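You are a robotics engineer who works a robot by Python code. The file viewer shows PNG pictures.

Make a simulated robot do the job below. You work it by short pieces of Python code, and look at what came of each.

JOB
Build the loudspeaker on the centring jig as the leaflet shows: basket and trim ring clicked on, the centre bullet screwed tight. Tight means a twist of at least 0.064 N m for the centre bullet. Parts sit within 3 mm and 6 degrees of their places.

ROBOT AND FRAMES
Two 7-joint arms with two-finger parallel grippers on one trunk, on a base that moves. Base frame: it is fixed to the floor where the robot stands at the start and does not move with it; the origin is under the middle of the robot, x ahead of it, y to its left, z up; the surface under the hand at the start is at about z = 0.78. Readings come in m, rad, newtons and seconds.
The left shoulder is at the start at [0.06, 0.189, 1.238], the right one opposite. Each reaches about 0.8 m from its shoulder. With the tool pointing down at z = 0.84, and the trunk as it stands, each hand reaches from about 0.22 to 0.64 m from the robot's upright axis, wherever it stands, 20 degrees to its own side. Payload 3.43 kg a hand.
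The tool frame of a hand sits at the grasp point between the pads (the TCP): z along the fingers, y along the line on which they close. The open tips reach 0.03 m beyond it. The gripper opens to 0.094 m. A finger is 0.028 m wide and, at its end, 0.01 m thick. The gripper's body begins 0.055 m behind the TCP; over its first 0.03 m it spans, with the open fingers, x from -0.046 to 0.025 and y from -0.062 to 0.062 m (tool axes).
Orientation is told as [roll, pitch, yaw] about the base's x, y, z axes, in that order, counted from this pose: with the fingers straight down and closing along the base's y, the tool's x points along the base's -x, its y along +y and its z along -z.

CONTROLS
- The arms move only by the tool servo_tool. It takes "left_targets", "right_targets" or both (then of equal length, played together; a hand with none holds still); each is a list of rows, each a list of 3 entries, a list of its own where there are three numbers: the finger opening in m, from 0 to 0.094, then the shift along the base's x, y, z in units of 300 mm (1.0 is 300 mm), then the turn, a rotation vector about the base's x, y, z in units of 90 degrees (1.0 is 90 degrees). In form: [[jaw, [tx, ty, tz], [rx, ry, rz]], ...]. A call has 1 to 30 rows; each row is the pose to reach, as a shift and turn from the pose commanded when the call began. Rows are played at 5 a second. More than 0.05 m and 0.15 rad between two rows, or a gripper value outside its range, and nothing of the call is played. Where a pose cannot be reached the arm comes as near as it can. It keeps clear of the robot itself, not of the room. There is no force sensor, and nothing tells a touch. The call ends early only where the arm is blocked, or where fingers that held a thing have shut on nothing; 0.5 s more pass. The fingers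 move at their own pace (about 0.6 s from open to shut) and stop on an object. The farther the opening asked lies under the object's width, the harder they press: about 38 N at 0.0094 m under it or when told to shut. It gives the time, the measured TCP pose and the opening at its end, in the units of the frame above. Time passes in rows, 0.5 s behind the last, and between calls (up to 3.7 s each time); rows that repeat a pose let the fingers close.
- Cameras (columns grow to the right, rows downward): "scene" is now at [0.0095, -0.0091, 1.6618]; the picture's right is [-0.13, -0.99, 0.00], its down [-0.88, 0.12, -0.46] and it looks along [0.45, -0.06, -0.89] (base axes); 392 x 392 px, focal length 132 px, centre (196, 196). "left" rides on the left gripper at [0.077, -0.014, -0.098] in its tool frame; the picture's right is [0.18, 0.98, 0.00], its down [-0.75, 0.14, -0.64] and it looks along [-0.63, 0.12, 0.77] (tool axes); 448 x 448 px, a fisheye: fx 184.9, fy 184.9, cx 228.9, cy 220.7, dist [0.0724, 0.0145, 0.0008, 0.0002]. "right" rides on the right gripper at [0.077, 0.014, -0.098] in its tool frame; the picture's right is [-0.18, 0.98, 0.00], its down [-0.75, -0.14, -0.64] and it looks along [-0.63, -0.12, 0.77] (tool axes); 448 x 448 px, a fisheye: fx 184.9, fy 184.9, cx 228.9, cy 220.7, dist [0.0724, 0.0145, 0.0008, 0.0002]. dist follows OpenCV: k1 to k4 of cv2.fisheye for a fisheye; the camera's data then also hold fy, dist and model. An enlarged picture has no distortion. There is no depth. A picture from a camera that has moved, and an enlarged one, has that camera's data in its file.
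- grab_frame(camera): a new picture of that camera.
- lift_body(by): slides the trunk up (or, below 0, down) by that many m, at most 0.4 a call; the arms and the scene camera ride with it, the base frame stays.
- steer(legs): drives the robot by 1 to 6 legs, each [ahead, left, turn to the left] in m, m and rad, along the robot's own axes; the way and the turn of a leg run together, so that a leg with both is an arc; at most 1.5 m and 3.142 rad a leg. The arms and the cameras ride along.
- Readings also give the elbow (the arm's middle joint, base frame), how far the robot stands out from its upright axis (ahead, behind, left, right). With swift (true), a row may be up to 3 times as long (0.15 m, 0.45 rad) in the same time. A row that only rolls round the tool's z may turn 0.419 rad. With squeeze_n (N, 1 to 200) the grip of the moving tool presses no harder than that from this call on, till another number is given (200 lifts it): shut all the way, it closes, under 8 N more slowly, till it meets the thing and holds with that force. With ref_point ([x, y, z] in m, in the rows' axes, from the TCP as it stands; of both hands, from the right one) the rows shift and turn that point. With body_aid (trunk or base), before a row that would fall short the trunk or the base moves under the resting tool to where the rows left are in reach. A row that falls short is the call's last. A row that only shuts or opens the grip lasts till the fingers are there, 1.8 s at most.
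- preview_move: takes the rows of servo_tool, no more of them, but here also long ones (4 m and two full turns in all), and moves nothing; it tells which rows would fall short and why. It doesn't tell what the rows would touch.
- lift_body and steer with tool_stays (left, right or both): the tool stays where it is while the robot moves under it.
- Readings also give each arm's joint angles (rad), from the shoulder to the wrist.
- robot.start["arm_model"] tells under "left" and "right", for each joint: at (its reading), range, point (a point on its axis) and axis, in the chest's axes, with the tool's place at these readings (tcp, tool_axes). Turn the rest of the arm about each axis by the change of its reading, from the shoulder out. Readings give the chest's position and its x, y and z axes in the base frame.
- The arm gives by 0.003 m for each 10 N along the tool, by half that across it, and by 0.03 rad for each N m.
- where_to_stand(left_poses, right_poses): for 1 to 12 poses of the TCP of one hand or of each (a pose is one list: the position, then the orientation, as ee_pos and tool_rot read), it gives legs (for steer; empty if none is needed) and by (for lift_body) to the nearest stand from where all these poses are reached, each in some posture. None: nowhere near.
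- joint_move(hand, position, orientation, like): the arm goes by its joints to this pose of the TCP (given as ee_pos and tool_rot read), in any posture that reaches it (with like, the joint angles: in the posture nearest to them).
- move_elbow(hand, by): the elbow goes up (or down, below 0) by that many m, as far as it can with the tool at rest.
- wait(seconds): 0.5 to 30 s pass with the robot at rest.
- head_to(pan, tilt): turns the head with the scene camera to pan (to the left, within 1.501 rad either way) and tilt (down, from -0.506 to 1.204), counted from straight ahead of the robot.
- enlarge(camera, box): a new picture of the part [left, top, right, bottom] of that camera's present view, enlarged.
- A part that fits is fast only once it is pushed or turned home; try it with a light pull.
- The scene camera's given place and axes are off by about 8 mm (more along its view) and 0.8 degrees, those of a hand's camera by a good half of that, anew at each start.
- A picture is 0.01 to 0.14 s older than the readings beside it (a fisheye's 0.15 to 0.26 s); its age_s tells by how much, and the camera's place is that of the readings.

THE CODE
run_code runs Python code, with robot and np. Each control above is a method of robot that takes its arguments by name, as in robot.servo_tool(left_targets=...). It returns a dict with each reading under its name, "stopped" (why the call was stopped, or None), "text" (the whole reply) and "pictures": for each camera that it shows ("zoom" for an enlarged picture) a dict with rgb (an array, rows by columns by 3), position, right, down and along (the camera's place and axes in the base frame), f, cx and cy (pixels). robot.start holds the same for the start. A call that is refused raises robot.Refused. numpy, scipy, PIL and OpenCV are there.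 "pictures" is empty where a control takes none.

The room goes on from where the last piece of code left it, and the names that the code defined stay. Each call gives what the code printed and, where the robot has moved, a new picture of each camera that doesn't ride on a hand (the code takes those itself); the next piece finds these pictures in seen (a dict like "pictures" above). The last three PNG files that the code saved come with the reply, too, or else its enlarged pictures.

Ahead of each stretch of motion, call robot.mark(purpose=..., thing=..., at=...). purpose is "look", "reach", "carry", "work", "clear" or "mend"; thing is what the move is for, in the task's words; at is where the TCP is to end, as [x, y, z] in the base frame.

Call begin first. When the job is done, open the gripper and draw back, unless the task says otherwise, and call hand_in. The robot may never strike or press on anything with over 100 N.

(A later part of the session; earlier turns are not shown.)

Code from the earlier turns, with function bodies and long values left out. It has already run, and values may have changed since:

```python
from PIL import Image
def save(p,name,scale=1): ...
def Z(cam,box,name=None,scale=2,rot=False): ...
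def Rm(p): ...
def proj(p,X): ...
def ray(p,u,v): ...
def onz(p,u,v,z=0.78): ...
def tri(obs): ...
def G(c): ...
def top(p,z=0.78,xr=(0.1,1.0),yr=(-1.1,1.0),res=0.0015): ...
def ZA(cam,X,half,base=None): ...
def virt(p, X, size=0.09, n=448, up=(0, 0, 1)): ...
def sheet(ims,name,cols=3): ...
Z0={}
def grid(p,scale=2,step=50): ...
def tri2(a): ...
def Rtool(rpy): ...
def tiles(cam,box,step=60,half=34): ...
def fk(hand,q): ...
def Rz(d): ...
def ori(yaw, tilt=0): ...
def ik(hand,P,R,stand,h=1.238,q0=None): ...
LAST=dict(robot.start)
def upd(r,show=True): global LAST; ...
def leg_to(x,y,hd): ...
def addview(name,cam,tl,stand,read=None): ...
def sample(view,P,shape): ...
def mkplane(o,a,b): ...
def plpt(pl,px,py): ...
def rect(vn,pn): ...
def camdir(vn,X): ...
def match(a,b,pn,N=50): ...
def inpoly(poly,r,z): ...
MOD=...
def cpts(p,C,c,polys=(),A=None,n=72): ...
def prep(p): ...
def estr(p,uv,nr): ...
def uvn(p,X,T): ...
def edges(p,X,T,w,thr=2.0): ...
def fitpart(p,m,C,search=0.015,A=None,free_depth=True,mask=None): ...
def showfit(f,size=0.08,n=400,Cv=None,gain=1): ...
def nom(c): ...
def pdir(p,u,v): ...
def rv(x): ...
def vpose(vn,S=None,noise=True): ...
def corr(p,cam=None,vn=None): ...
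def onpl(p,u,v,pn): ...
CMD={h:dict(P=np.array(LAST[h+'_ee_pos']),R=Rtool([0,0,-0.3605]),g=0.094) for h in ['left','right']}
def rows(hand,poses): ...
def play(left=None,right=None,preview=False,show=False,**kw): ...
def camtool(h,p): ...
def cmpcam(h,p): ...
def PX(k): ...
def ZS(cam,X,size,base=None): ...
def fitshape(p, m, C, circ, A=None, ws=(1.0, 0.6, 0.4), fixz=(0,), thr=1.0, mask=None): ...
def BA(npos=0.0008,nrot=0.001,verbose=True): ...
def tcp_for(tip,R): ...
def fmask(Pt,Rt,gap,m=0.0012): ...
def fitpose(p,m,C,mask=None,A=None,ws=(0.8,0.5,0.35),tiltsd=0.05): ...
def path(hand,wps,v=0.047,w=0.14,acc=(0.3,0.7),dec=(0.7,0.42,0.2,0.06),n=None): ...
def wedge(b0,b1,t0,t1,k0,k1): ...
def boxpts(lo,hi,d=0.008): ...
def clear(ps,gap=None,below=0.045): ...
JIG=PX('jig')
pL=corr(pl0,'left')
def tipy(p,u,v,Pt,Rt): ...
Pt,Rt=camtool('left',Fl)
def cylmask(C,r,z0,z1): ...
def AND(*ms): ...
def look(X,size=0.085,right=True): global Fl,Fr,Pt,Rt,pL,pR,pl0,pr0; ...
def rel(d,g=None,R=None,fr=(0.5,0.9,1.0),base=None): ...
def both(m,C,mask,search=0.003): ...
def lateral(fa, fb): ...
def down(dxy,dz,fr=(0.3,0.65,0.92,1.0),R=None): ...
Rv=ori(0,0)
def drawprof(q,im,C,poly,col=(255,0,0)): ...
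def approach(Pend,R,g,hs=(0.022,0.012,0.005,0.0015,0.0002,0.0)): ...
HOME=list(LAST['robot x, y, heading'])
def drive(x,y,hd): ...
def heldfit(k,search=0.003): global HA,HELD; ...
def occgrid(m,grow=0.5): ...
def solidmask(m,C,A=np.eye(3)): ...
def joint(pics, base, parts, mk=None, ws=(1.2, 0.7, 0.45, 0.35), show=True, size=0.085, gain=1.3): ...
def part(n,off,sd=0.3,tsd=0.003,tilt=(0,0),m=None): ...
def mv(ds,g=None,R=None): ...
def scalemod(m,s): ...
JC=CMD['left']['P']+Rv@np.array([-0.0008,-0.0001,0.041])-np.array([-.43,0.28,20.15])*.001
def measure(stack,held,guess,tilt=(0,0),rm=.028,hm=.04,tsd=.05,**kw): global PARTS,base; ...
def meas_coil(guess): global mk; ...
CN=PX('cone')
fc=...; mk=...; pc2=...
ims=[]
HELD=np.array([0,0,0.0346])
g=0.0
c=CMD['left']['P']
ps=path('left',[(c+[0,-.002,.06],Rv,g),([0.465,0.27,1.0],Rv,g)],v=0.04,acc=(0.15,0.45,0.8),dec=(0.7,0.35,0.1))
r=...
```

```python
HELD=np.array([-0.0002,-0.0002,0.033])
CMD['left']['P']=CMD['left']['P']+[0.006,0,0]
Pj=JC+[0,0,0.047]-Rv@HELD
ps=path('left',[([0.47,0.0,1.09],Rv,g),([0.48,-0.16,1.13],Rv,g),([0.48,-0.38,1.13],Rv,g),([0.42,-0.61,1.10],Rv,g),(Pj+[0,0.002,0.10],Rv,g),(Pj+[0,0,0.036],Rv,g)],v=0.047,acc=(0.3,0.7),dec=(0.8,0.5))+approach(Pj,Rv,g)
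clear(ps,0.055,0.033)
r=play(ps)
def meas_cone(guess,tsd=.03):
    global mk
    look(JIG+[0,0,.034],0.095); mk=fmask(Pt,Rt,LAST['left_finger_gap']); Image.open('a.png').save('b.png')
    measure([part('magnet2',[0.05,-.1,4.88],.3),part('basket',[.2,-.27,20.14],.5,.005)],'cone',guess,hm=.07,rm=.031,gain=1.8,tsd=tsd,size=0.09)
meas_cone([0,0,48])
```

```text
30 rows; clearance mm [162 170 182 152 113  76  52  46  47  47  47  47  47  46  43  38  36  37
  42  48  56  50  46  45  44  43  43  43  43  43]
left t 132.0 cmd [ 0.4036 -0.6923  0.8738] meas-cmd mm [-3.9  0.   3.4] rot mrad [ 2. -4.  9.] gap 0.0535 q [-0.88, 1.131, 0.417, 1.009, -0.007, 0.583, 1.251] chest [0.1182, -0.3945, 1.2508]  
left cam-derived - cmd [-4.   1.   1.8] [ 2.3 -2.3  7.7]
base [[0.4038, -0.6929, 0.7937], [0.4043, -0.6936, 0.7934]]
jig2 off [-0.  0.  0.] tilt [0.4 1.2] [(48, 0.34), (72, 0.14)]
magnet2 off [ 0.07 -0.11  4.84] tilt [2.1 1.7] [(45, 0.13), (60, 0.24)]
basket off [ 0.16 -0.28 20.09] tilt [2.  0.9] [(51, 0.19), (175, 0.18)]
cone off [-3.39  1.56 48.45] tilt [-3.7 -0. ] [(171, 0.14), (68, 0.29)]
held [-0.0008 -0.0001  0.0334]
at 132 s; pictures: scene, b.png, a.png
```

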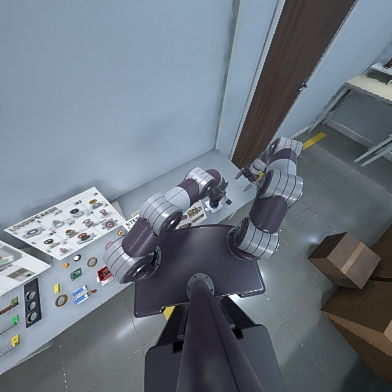

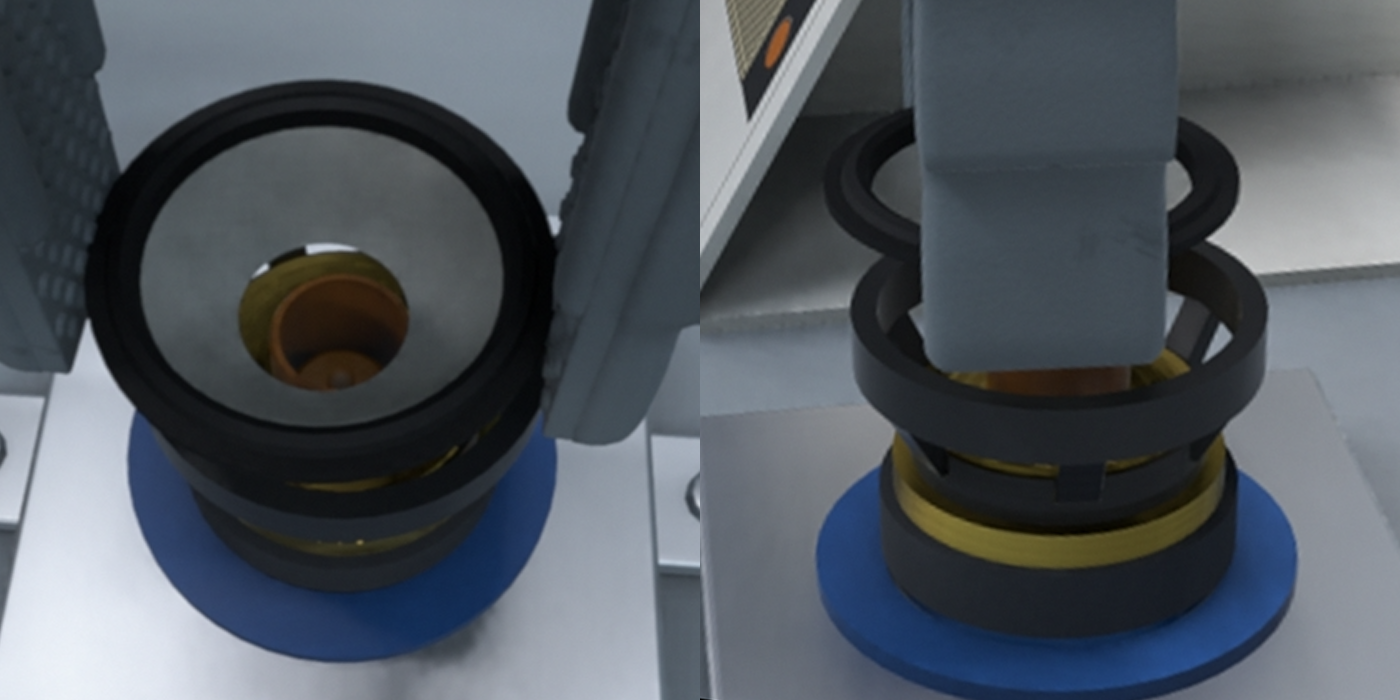

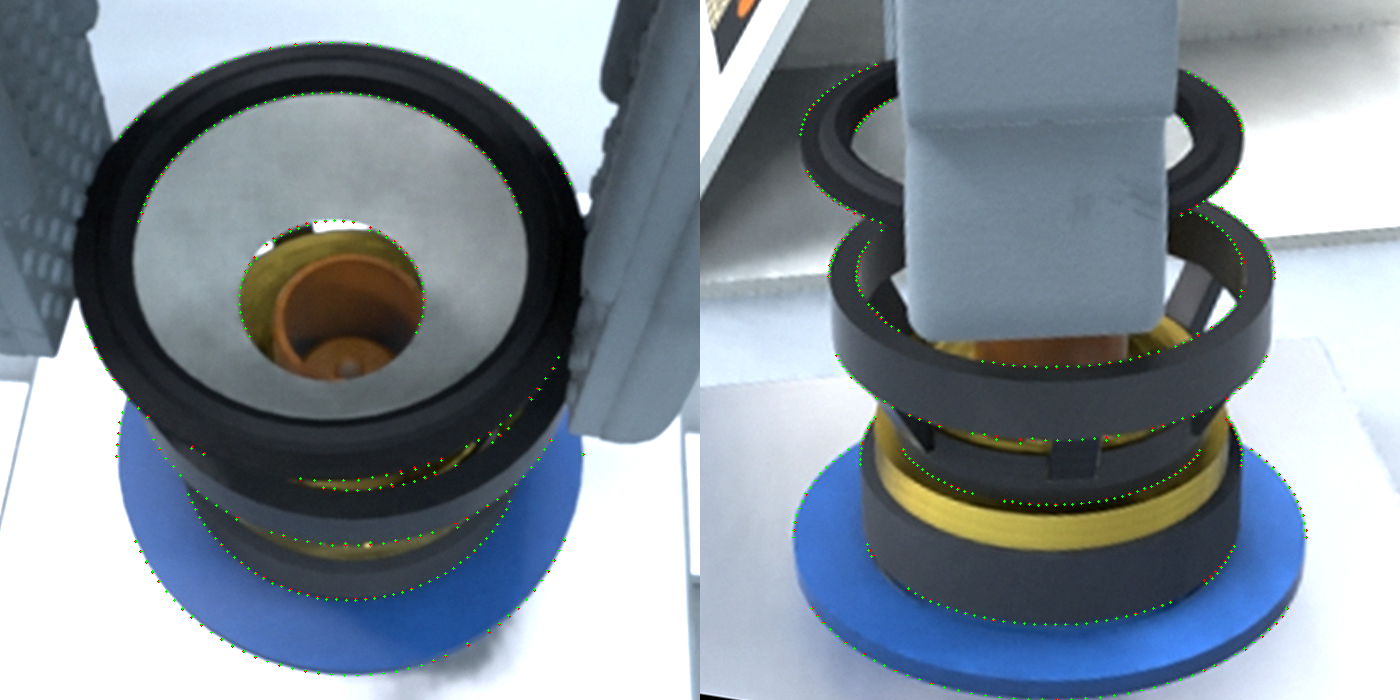

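```python
HELD=np.array([-0.0007,-0.0001,0.0333])
r=play(mv([[1.6,-1.2,-1.2],[2.9,-2.2,-4],[2.9,-2.2,-6.8],[2.9,-2.2,-7.9],[2.9,-2.2,-8]]))
meas_cone([0,-.2,40.4])
```

```text
left t 133.2 cmd [ 0.4065 -0.6945  0.8658] meas-cmd mm [-4.7 -1.9  2.7] rot mrad [ 3. -4.  9.] gap 0.0535 q [-0.874, 1.169, 0.401, 0.974, -0.007, 0.595, 1.246] chest [0.1182, -0.3946, 1.2508]  
left cam-derived - cmd [-4.   0.1  2.7] [ 1.3 -1.5  6.9]
base [[0.4024, -0.694, 0.7942], [0.4043, -0.6939, 0.7936]]
jig2 off [0. 0. 0.] tilt [0.3 1.8] [(47, 0.51), (72, 0.14)]
magnet2 off [ 0.07 -0.14  4.88] tilt [1.7 1.8] [(44, 0.16), (58, 0.22)]
basket off [ 0.13 -0.23 20.05] tilt [4.  0.7] [(56, 0.21), (128, 0.2)]
cone off [ 0.65 -0.6  41.16] tilt [-3.5  0.4] [(179, 0.2), (64, 0.22)]
held [-0.0005 -0.0002  0.0332]
at 133 s; pictures: scene, b.png, a.png
```

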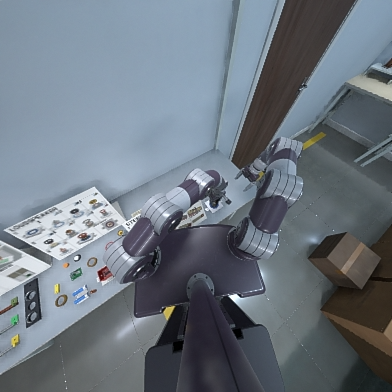

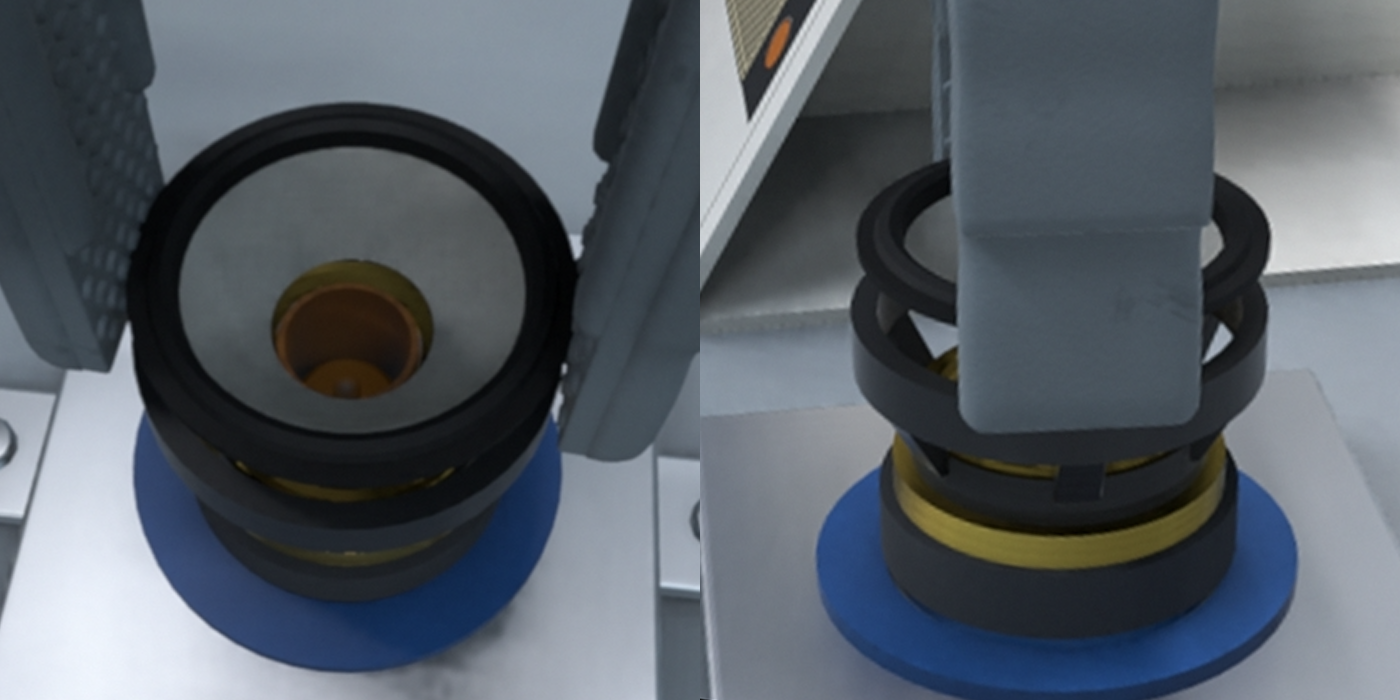

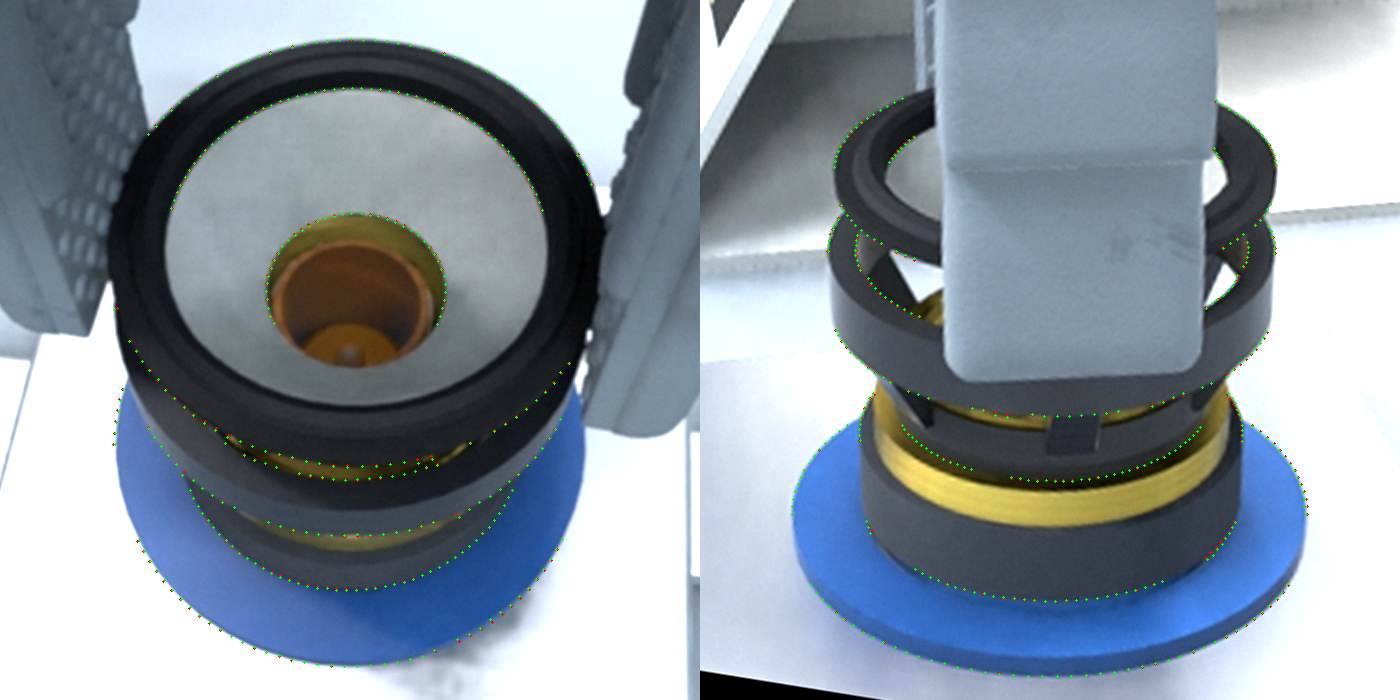

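```python
r=play(mv([[-.55,.45,-.8],[-.55,.45,-2.2],[-.55,.45,-3.2],[-.55,.45,-3.3]]))
meas_cone([0,-.1,38.8])
```

```text
left t 134.2 cmd [ 0.4059 -0.6941  0.8625] meas-cmd mm [-2.9 -1.1  3.8] rot mrad [ 2. -3.  9.] gap 0.0535 q [-0.873, 1.18, 0.4, 0.969, -0.005, 0.593, 1.243] chest [0.1179, -0.3942, 1.2509]  
left cam-derived - cmd [-1.8  0.2  4. ] [ 1.4 -0.4  8.2]
base [[0.404, -0.6948, 0.7947], [0.4041, -0.6937, 0.7935]]
jig2 off [0. 0. 0.] tilt [0.2 2. ] [(48, 0.35), (72, 0.12)]
magnet2 off [ 0.05 -0.13  4.81] tilt [1.5 2.6] [(44, 0.12), (63, 0.33)]
basket off [ 0.18 -0.22 20.04] tilt [ 1.8 -4.4] [(46, 0.21), (115, 0.15)]
cone off [ 0.68  0.78 38.64] tilt [-1.8  1. ] [(173, 0.2), (58, 0.27)]
held [-0.0006 -0.0002  0.0332]
at 134 s; pictures: scene, b.png, a.png
```

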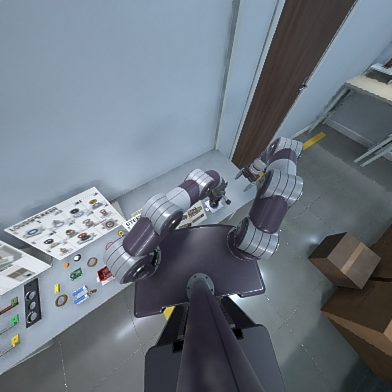

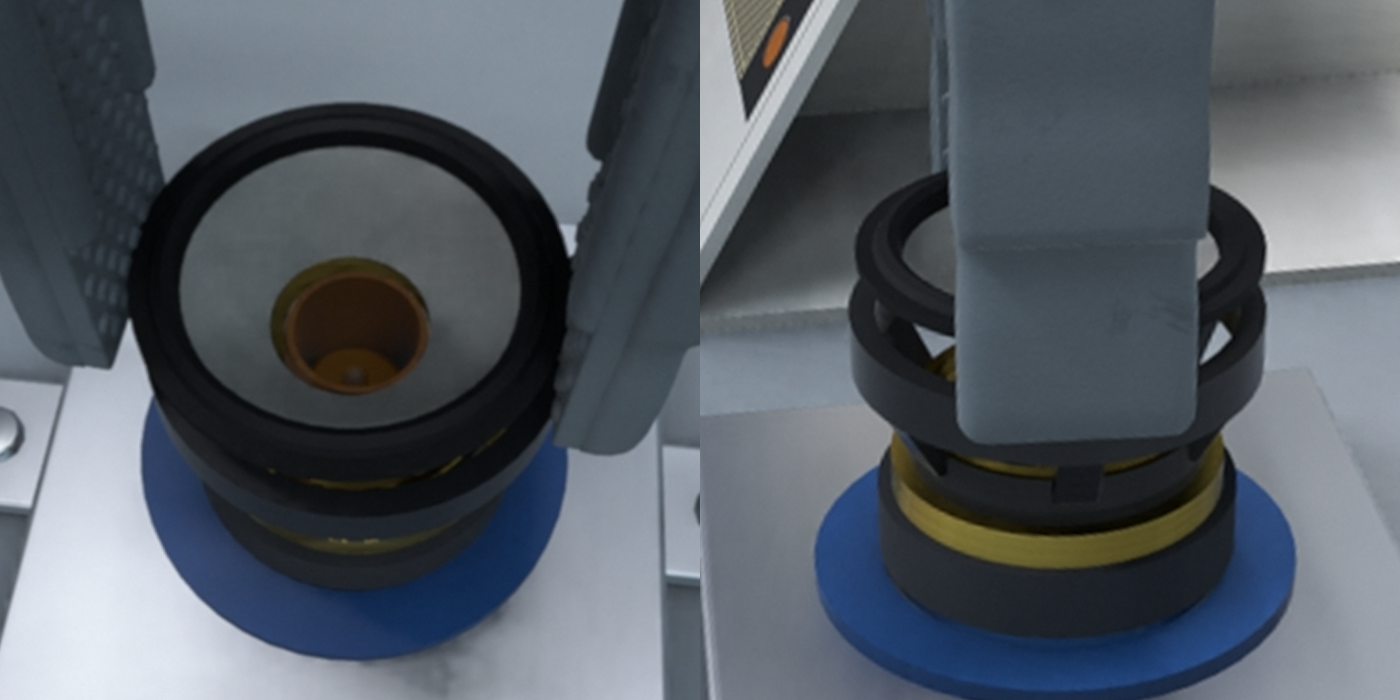

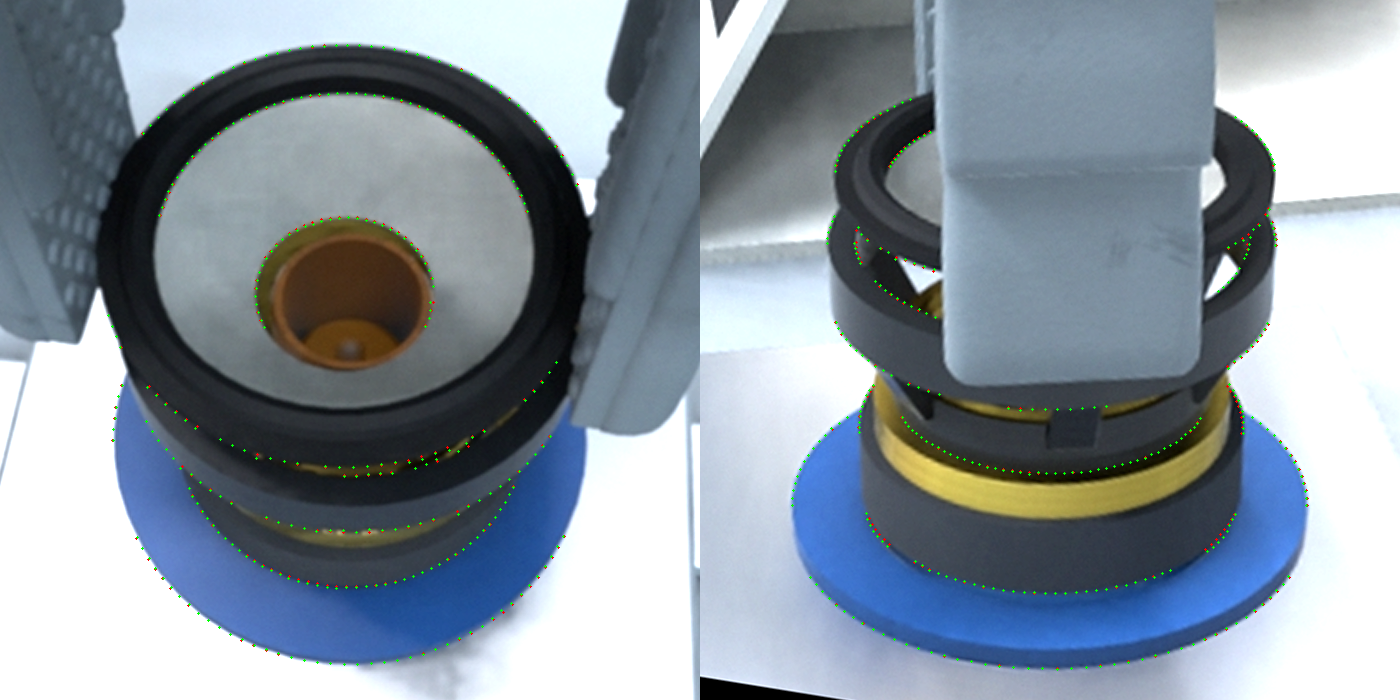

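```python
r=play(mv([[-.2,-.3,.9],[-.5,-.65,1.2],[-.5,-.65,1.2]]))
meas_cone([0,-.1,39.3])
```

```text
left t 134.9 cmd [ 0.4054 -0.6947  0.8637] meas-cmd mm [-1.5 -1.   2.2] rot mrad [ 2. -4.  9.] gap 0.0535 q [-0.874, 1.178, 0.4, 0.967, -0.007, 0.593, 1.244] chest [0.1182, -0.3945, 1.2508]  
left cam-derived - cmd [-0.8  0.4  2.9] [ 1.3 -1.2  8.4]
base [[0.4037, -0.6934, 0.7948], [0.4043, -0.6941, 0.7936]]
jig2 off [-0.  0.  0.] tilt [0.3 2.6] [(48, 0.47), (72, 0.13)]
magnet2 off [ 0.1  -0.45  4.51] tilt [3.8 6. ] [(45, 0.42), (65, 0.51)]
basket off [ 0.57 -0.69 20.27] tilt [  8.1 -34.9] [(32, 0.49), (111, 0.13)]
cone off [ 1.57 -1.07 38.56] tilt [-1.7  0.7] [(174, 0.19), (59, 0.25)]
held [-0.0006 -0.0002  0.0332]
at 135 s; pictures: scene, b.png, a.png
```

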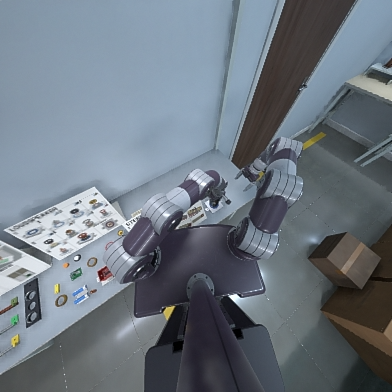

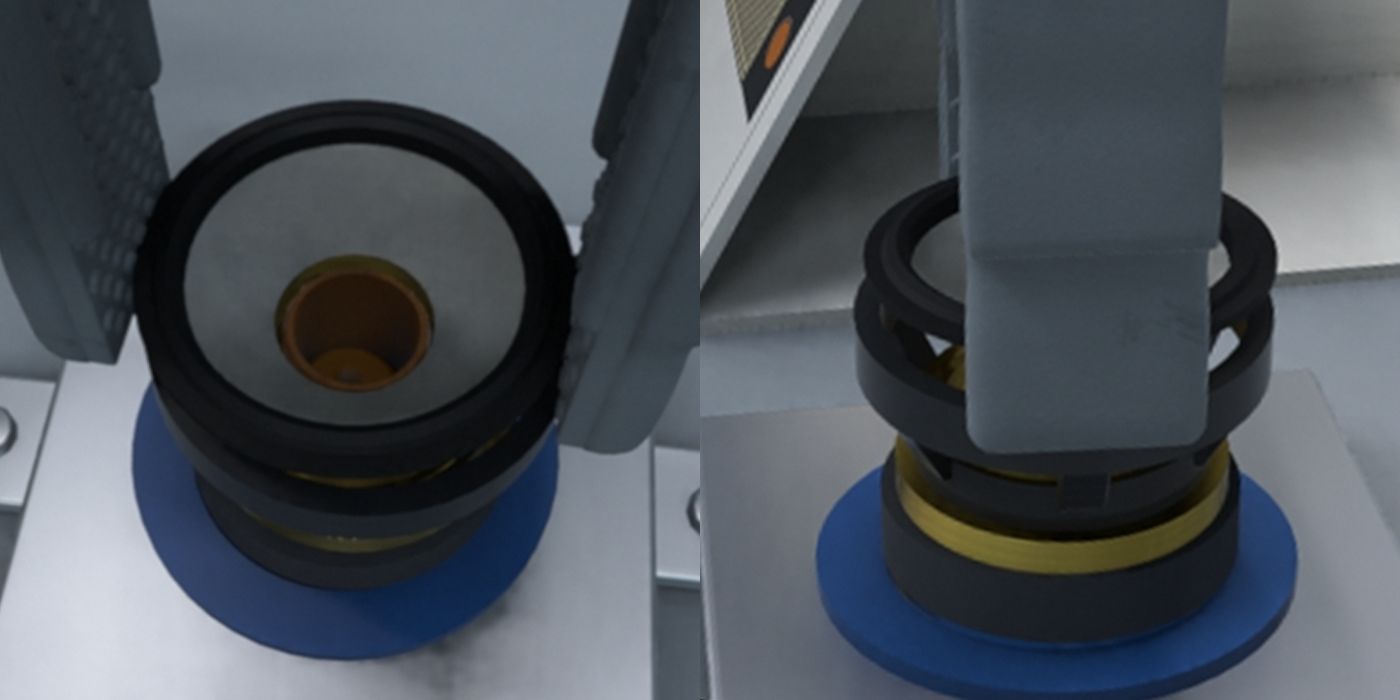

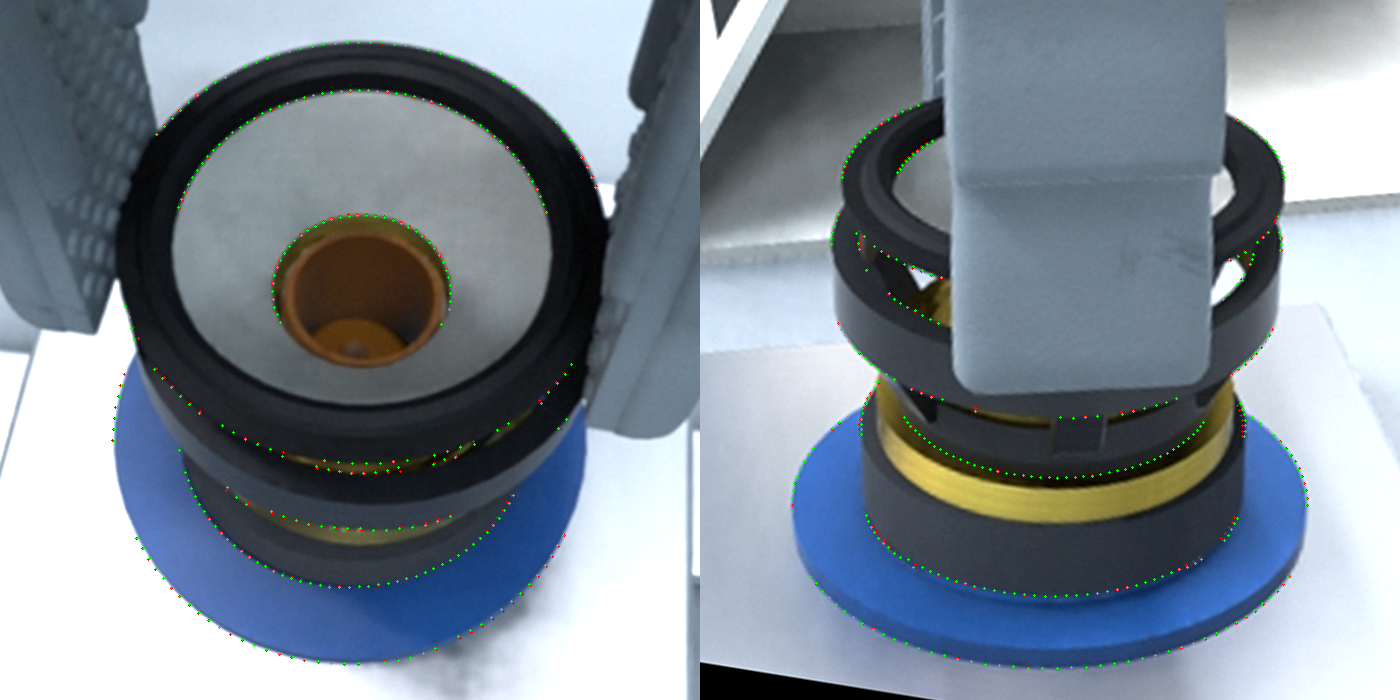

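```python
r=play(mv([[0,0,1.2],[0,0,1.9],[0,0,2.0]]))
meas_cone([0.3,-.4,40.5])
```

```text
left t 136.0 cmd [ 0.4054 -0.6947  0.8657] meas-cmd mm [-3.7 -1.2  2.4] rot mrad [ 2. -4.  9.] gap 0.0535 q [-0.878, 1.171, 0.401, 0.974, -0.007, 0.593, 1.248] chest [0.1181, -0.3946, 1.2508]  
left cam-derived - cmd [-3.8  0.7  2.6] [ 3.8 -1.8  6.9]
base [[0.4023, -0.6928, 0.7955], [0.4042, -0.694, 0.7936]]
jig2 off [0. 0. 0.] tilt [0.4 2. ] [(42, 0.29), (72, 0.13)]
magnet2 off [ 0.06 -0.44  4.56] tilt [1.1 2.9] [(44, 0.45), (65, 0.32)]
basket off [ 0.06 -0.63 20.23] tilt [ -5.3 -33.6] [(22, 0.7), (118, 0.18)]
cone off [-0.23 -1.32 39.76] tilt [-2.4 -2.2] [(176, 0.18), (63, 0.17)]
held [-0.0005 -0.0002  0.0331]
at 136 s; pictures: scene, b.png, a.png
```

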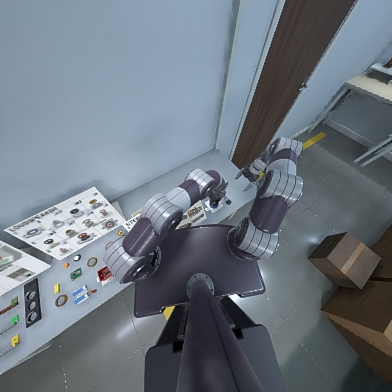

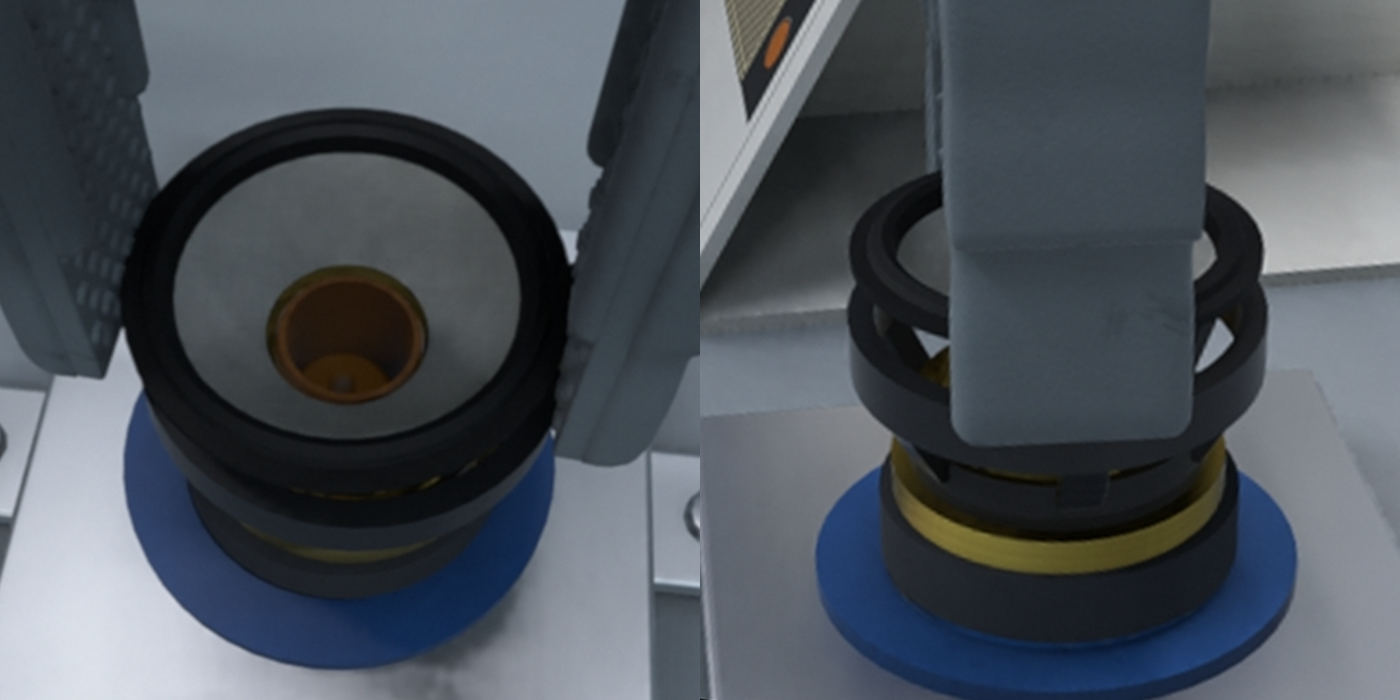

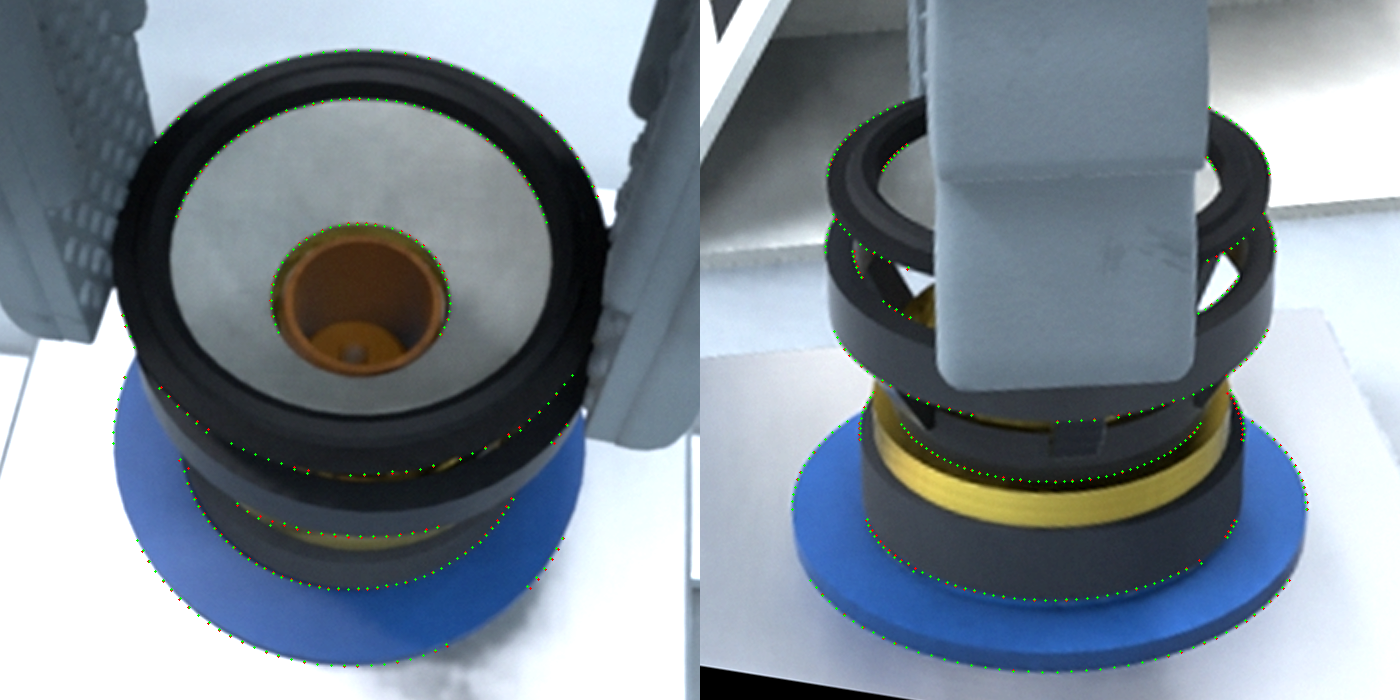

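```python
def meas_cone(guess,tsd=.03):
    global mk
    look(JIG+[0,0,.034],0.095); mk=fmask(Pt,Rt,LAST['left_finger_gap']); Image.open('a.png').save('b.png')
    measure([part('magnet2',[0.05,-.1,4.88],.6,.03),part('basket',[.2,-.27,20.14],.8,.03)],'cone',guess,hm=.07,rm=.031,gain=1.8,tsd=tsd,size=0.09)
r=play(mv([[0,.4,.7],[0,.8,1.0],[0,.85,1.0]]))
meas_cone([0,-.3,40.6])
```

```text
left t 136.7 cmd [ 0.4054 -0.6939  0.8667] meas-cmd mm [-3.1 -0.8  2.4] rot mrad [ 3. -4.  9.] gap 0.0535 q [-0.874, 1.166, 0.405, 0.979, -0.007, 0.592, 1.246] chest [0.1182, -0.3945, 1.2508]  
left cam-derived - cmd [-1.9 -1.2  1.6] [ 1.  -0.5  8.4]
base [[0.4038, -0.6953, 0.7934], [0.4043, -0.6938, 0.7934]]
jig2 off [0. 0. 0.] tilt [0.3 1.9] [(49, 0.26), (72, 0.12)]
magnet2 off [-0.04 -0.64  4.22] tilt [13.9 24.4] [(44, 0.25), (59, 0.34)]
basket off [ 0.14 -1.3  20.06] tilt [3.6 1.3] [(59, 0.31), (138, 0.19)]
cone off [ 0.48  0.14 41.5 ] tilt [-3.4  0.2] [(174, 0.15), (63, 0.33)]
held [-0.0008 -0.0001  0.0334]
at 137 s; pictures: scene, b.png, a.png
```

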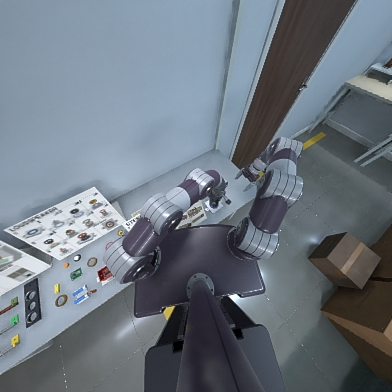

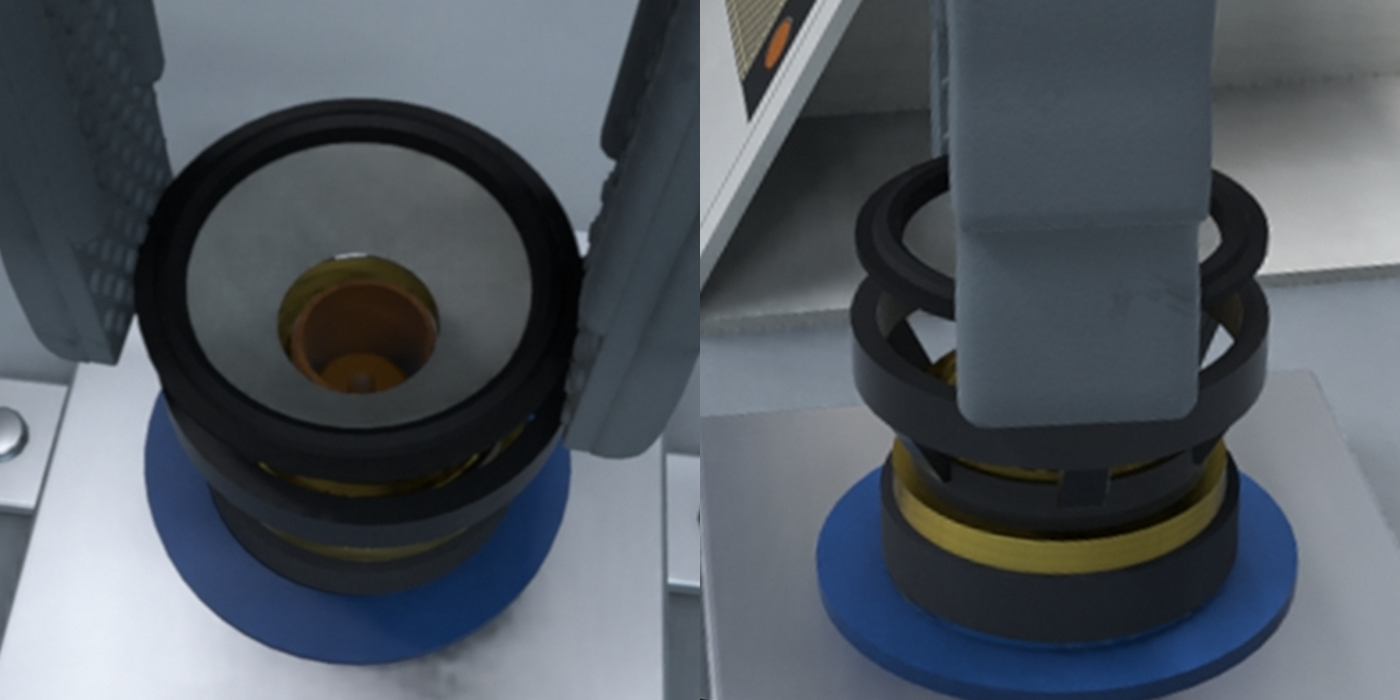

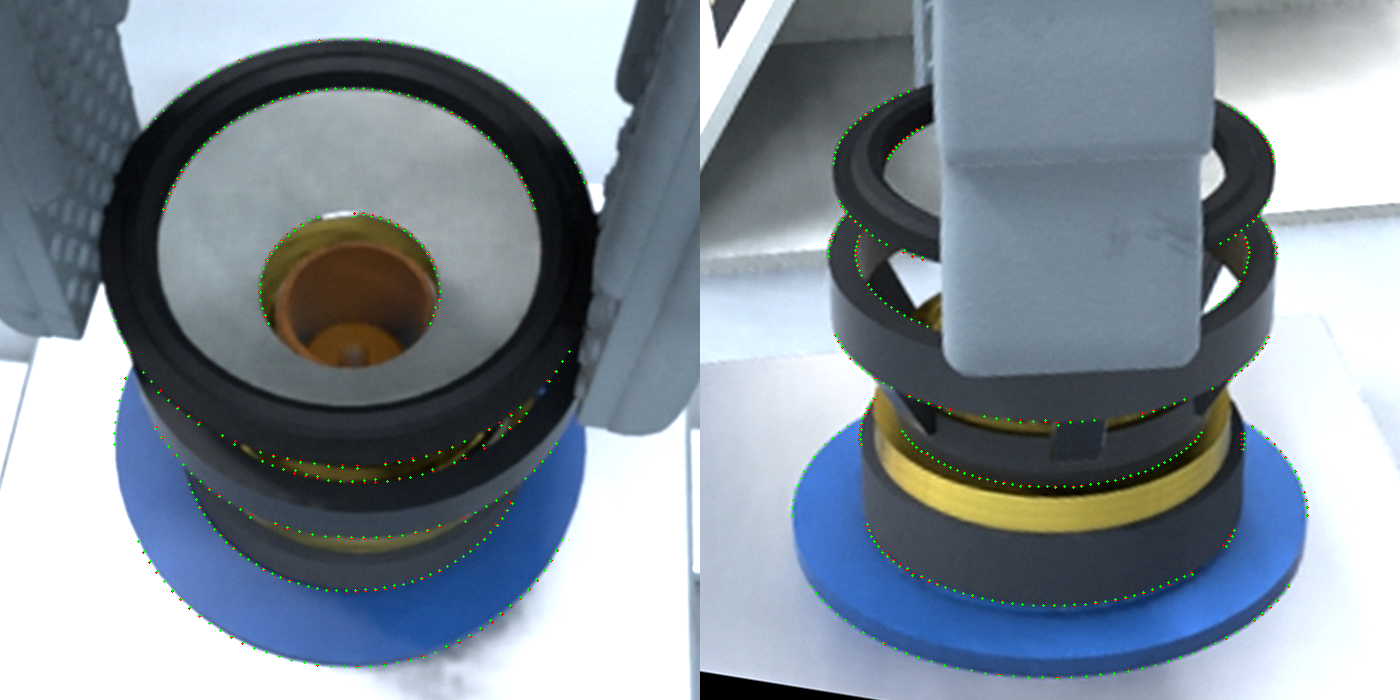

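```python
MOD['coil2']=dict(polys=MOD['coil']['polys'],circ=[],circ0=[(8.43,21.7,[(-180,-50),(50,180)])])
def meas_cone(guess,tsd=.03):
    global mk
    look(JIG+[0,0,.034],0.095); mk=fmask(Pt,Rt,LAST['left_finger_gap']); Image.open('a.png').save('b.png')
    measure([part('magnet2',[0.05,-.8,4.88],[.6,.6,.1],.002),part('basket',[.14,-1.3,20.1],.8,.03),part('coil2',[.1,-.7,16.7],[1,1,.02],.001)],'cone',guess,hm=.07,rm=.031,gain=1.8,tsd=tsd,size=0.09)
meas_cone([.5,.1,41.5])
d=(PARTS[-2]['off']-PARTS[-1]['off'])*1000; print(d)
r=play(mv([[d[0]*.5,d[1]*.5,-.4],[d[0]*.75,d[1]*.75,-.9],[d[0]*.75,d[1]*.75,-.9]]))
meas_cone([.1,-.6,40.4])
d=(PARTS[-2]['off']-PARTS[-1]['off'])*1000; print(d)
```

```text
left cam-derived - cmd [-1.9 -1.2  1.6] [ 1.  -0.5  8.4]
base [[0.4038, -0.6953, 0.7934], [0.4043, -0.6938, 0.7934]]
jig2 off [ 0. -0.  0.] tilt [0.5 2. ] [(49, 0.34), (72, 0.12)]
magnet2 off [ 0.05 -0.63  4.77] tilt [0.8 1. ] [(44, 0.57), (63, 0.31)]
basket off [ 0.14 -1.33 20.1 ] tilt [3.5 0.6] [(59, 0.29), (136, 0.21)]
coil2 off [ 0.02 -0.96 16.7 ] tilt [ 0.  -0.1] [(35, 0.11)]
cone off [ 0.47  0.11 41.53] tilt [-3.4 -0.2] [(173, 0.16), (63, 0.28)]
held [-0.0007 -0.0001  0.0334]
[ -0.4538  -1.0697 -24.8251]
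left t 137.4 cmd [ 0.4051 -0.6947  0.8658] meas-cmd mm [-2.8 -1.5  3.3] rot mrad [ 3. -4.  9.] gap 0.0535 q [-0.876, 1.168, 0.401, 0.976, -0.007, 0.595, 1.248] chest [0.1182, -0.3946, 1.2508]  
left cam-derived - cmd [-0.7 -0.4  3.4] [ 3.  -1.7  7.9]
base [[0.4048, -0.6944, 0.7942], [0.4042, -0.6937, 0.7934]]
jig2 off [ 0. -0.  0.] tilt [0.6 1.8] [(47, 0.54), (72, 0.15)]
magnet2 off [ 0.06 -0.64  4.78] tilt [0.8 0.8] [(44, 0.5), (63, 0.32)]
basket off [ 0.11 -1.4  20.14] tilt [3.1 1. ] [(55, 0.19), (136, 0.2)]
coil2 off [-0.12 -0.98 16.7 ] tilt [ 0.1 -0. ] [(42, 0.14)]
cone off [ 0.16 -0.76 41.74] tilt [-3.2 -0.3] [(181, 0.2), (65, 0.21)]
held [-0.0006 -0.0002  0.0332]
[ -0.2828  -0.2202 -25.0461]
at 137 s; pictures: scene, b.png, a.png
```

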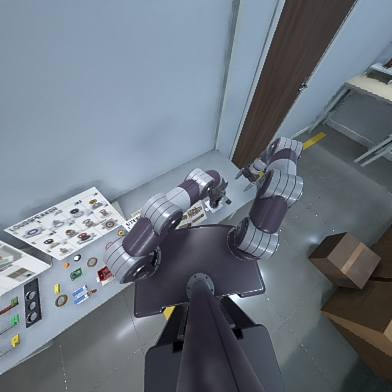

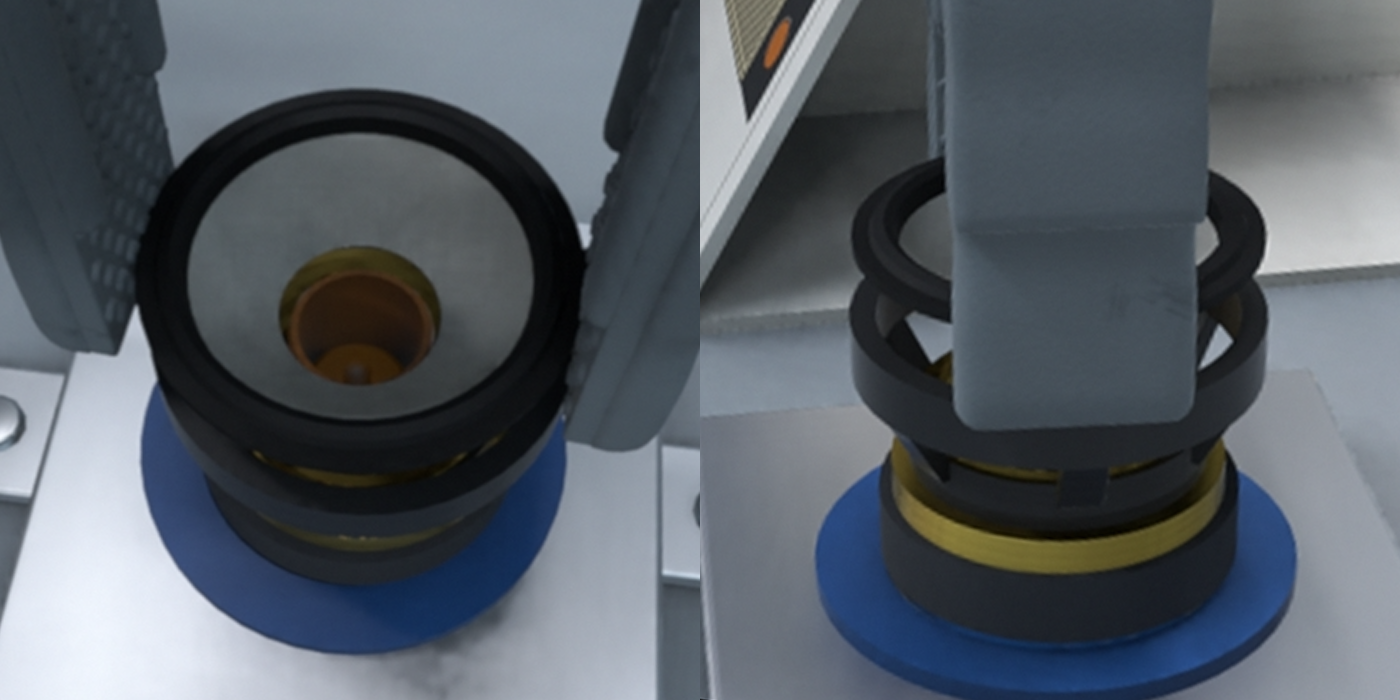

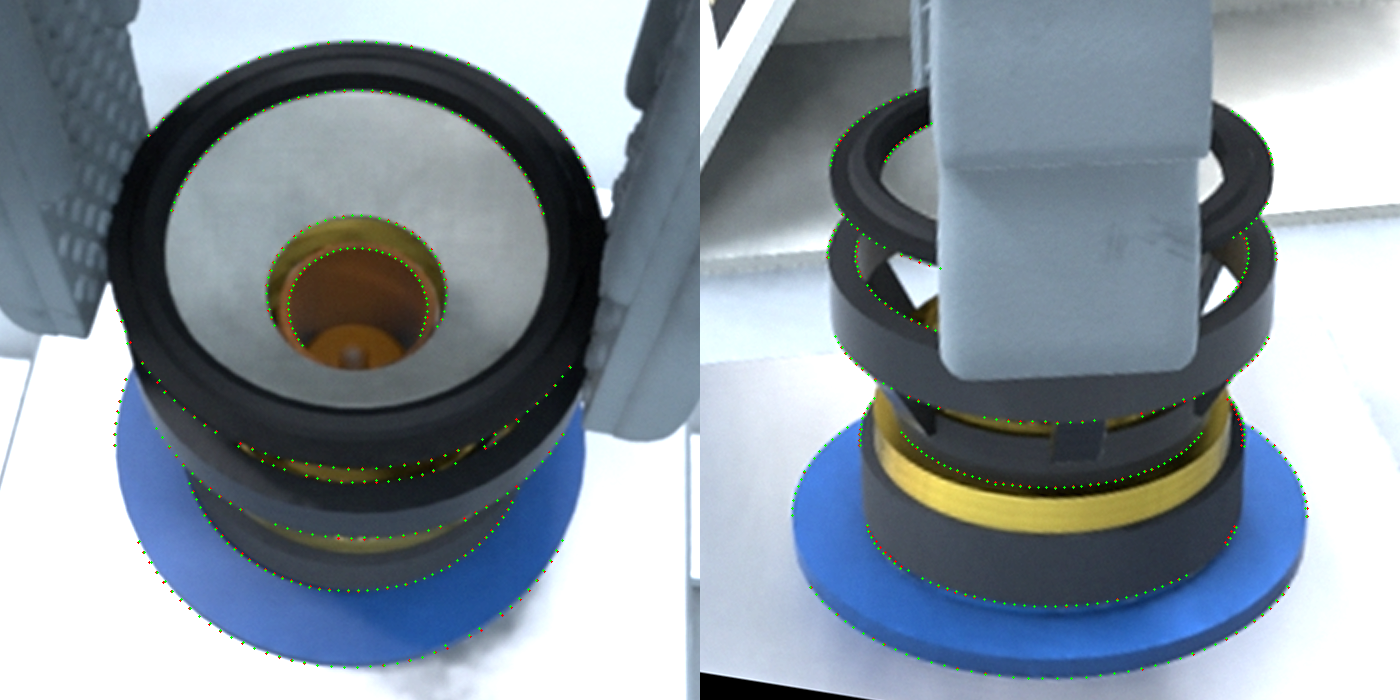

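```python
JC=CMD['left']['P']+Rv@HELD-np.array([0.2,-0.7,41.2])*.001; print(JC)
robot.mark(purpose='clear',thing='cone',at=CMD['left']['P'].tolist())
r=play(mv([[0,0,0]],g=0.061))
look(JIG+[0,0,.034],0.095)
```

```text
[ 0.4056 -0.6941  0.7913]
left t 138.0 cmd [ 0.4051 -0.6947  0.8658] meas-cmd mm [-2.6 -1.4  3.3] rot mrad [ 3. -3.  9.] gap 0.0605 q [-0.876, 1.169, 0.401, 0.974, -0.007, 0.597, 1.246] chest [0.1182, -0.3946, 1.2508]  
left cam-derived - cmd [-0.5 -0.3  3.3] [ 4.3 -1.   8. ]
at 138 s; pictures: scene, a.png
```

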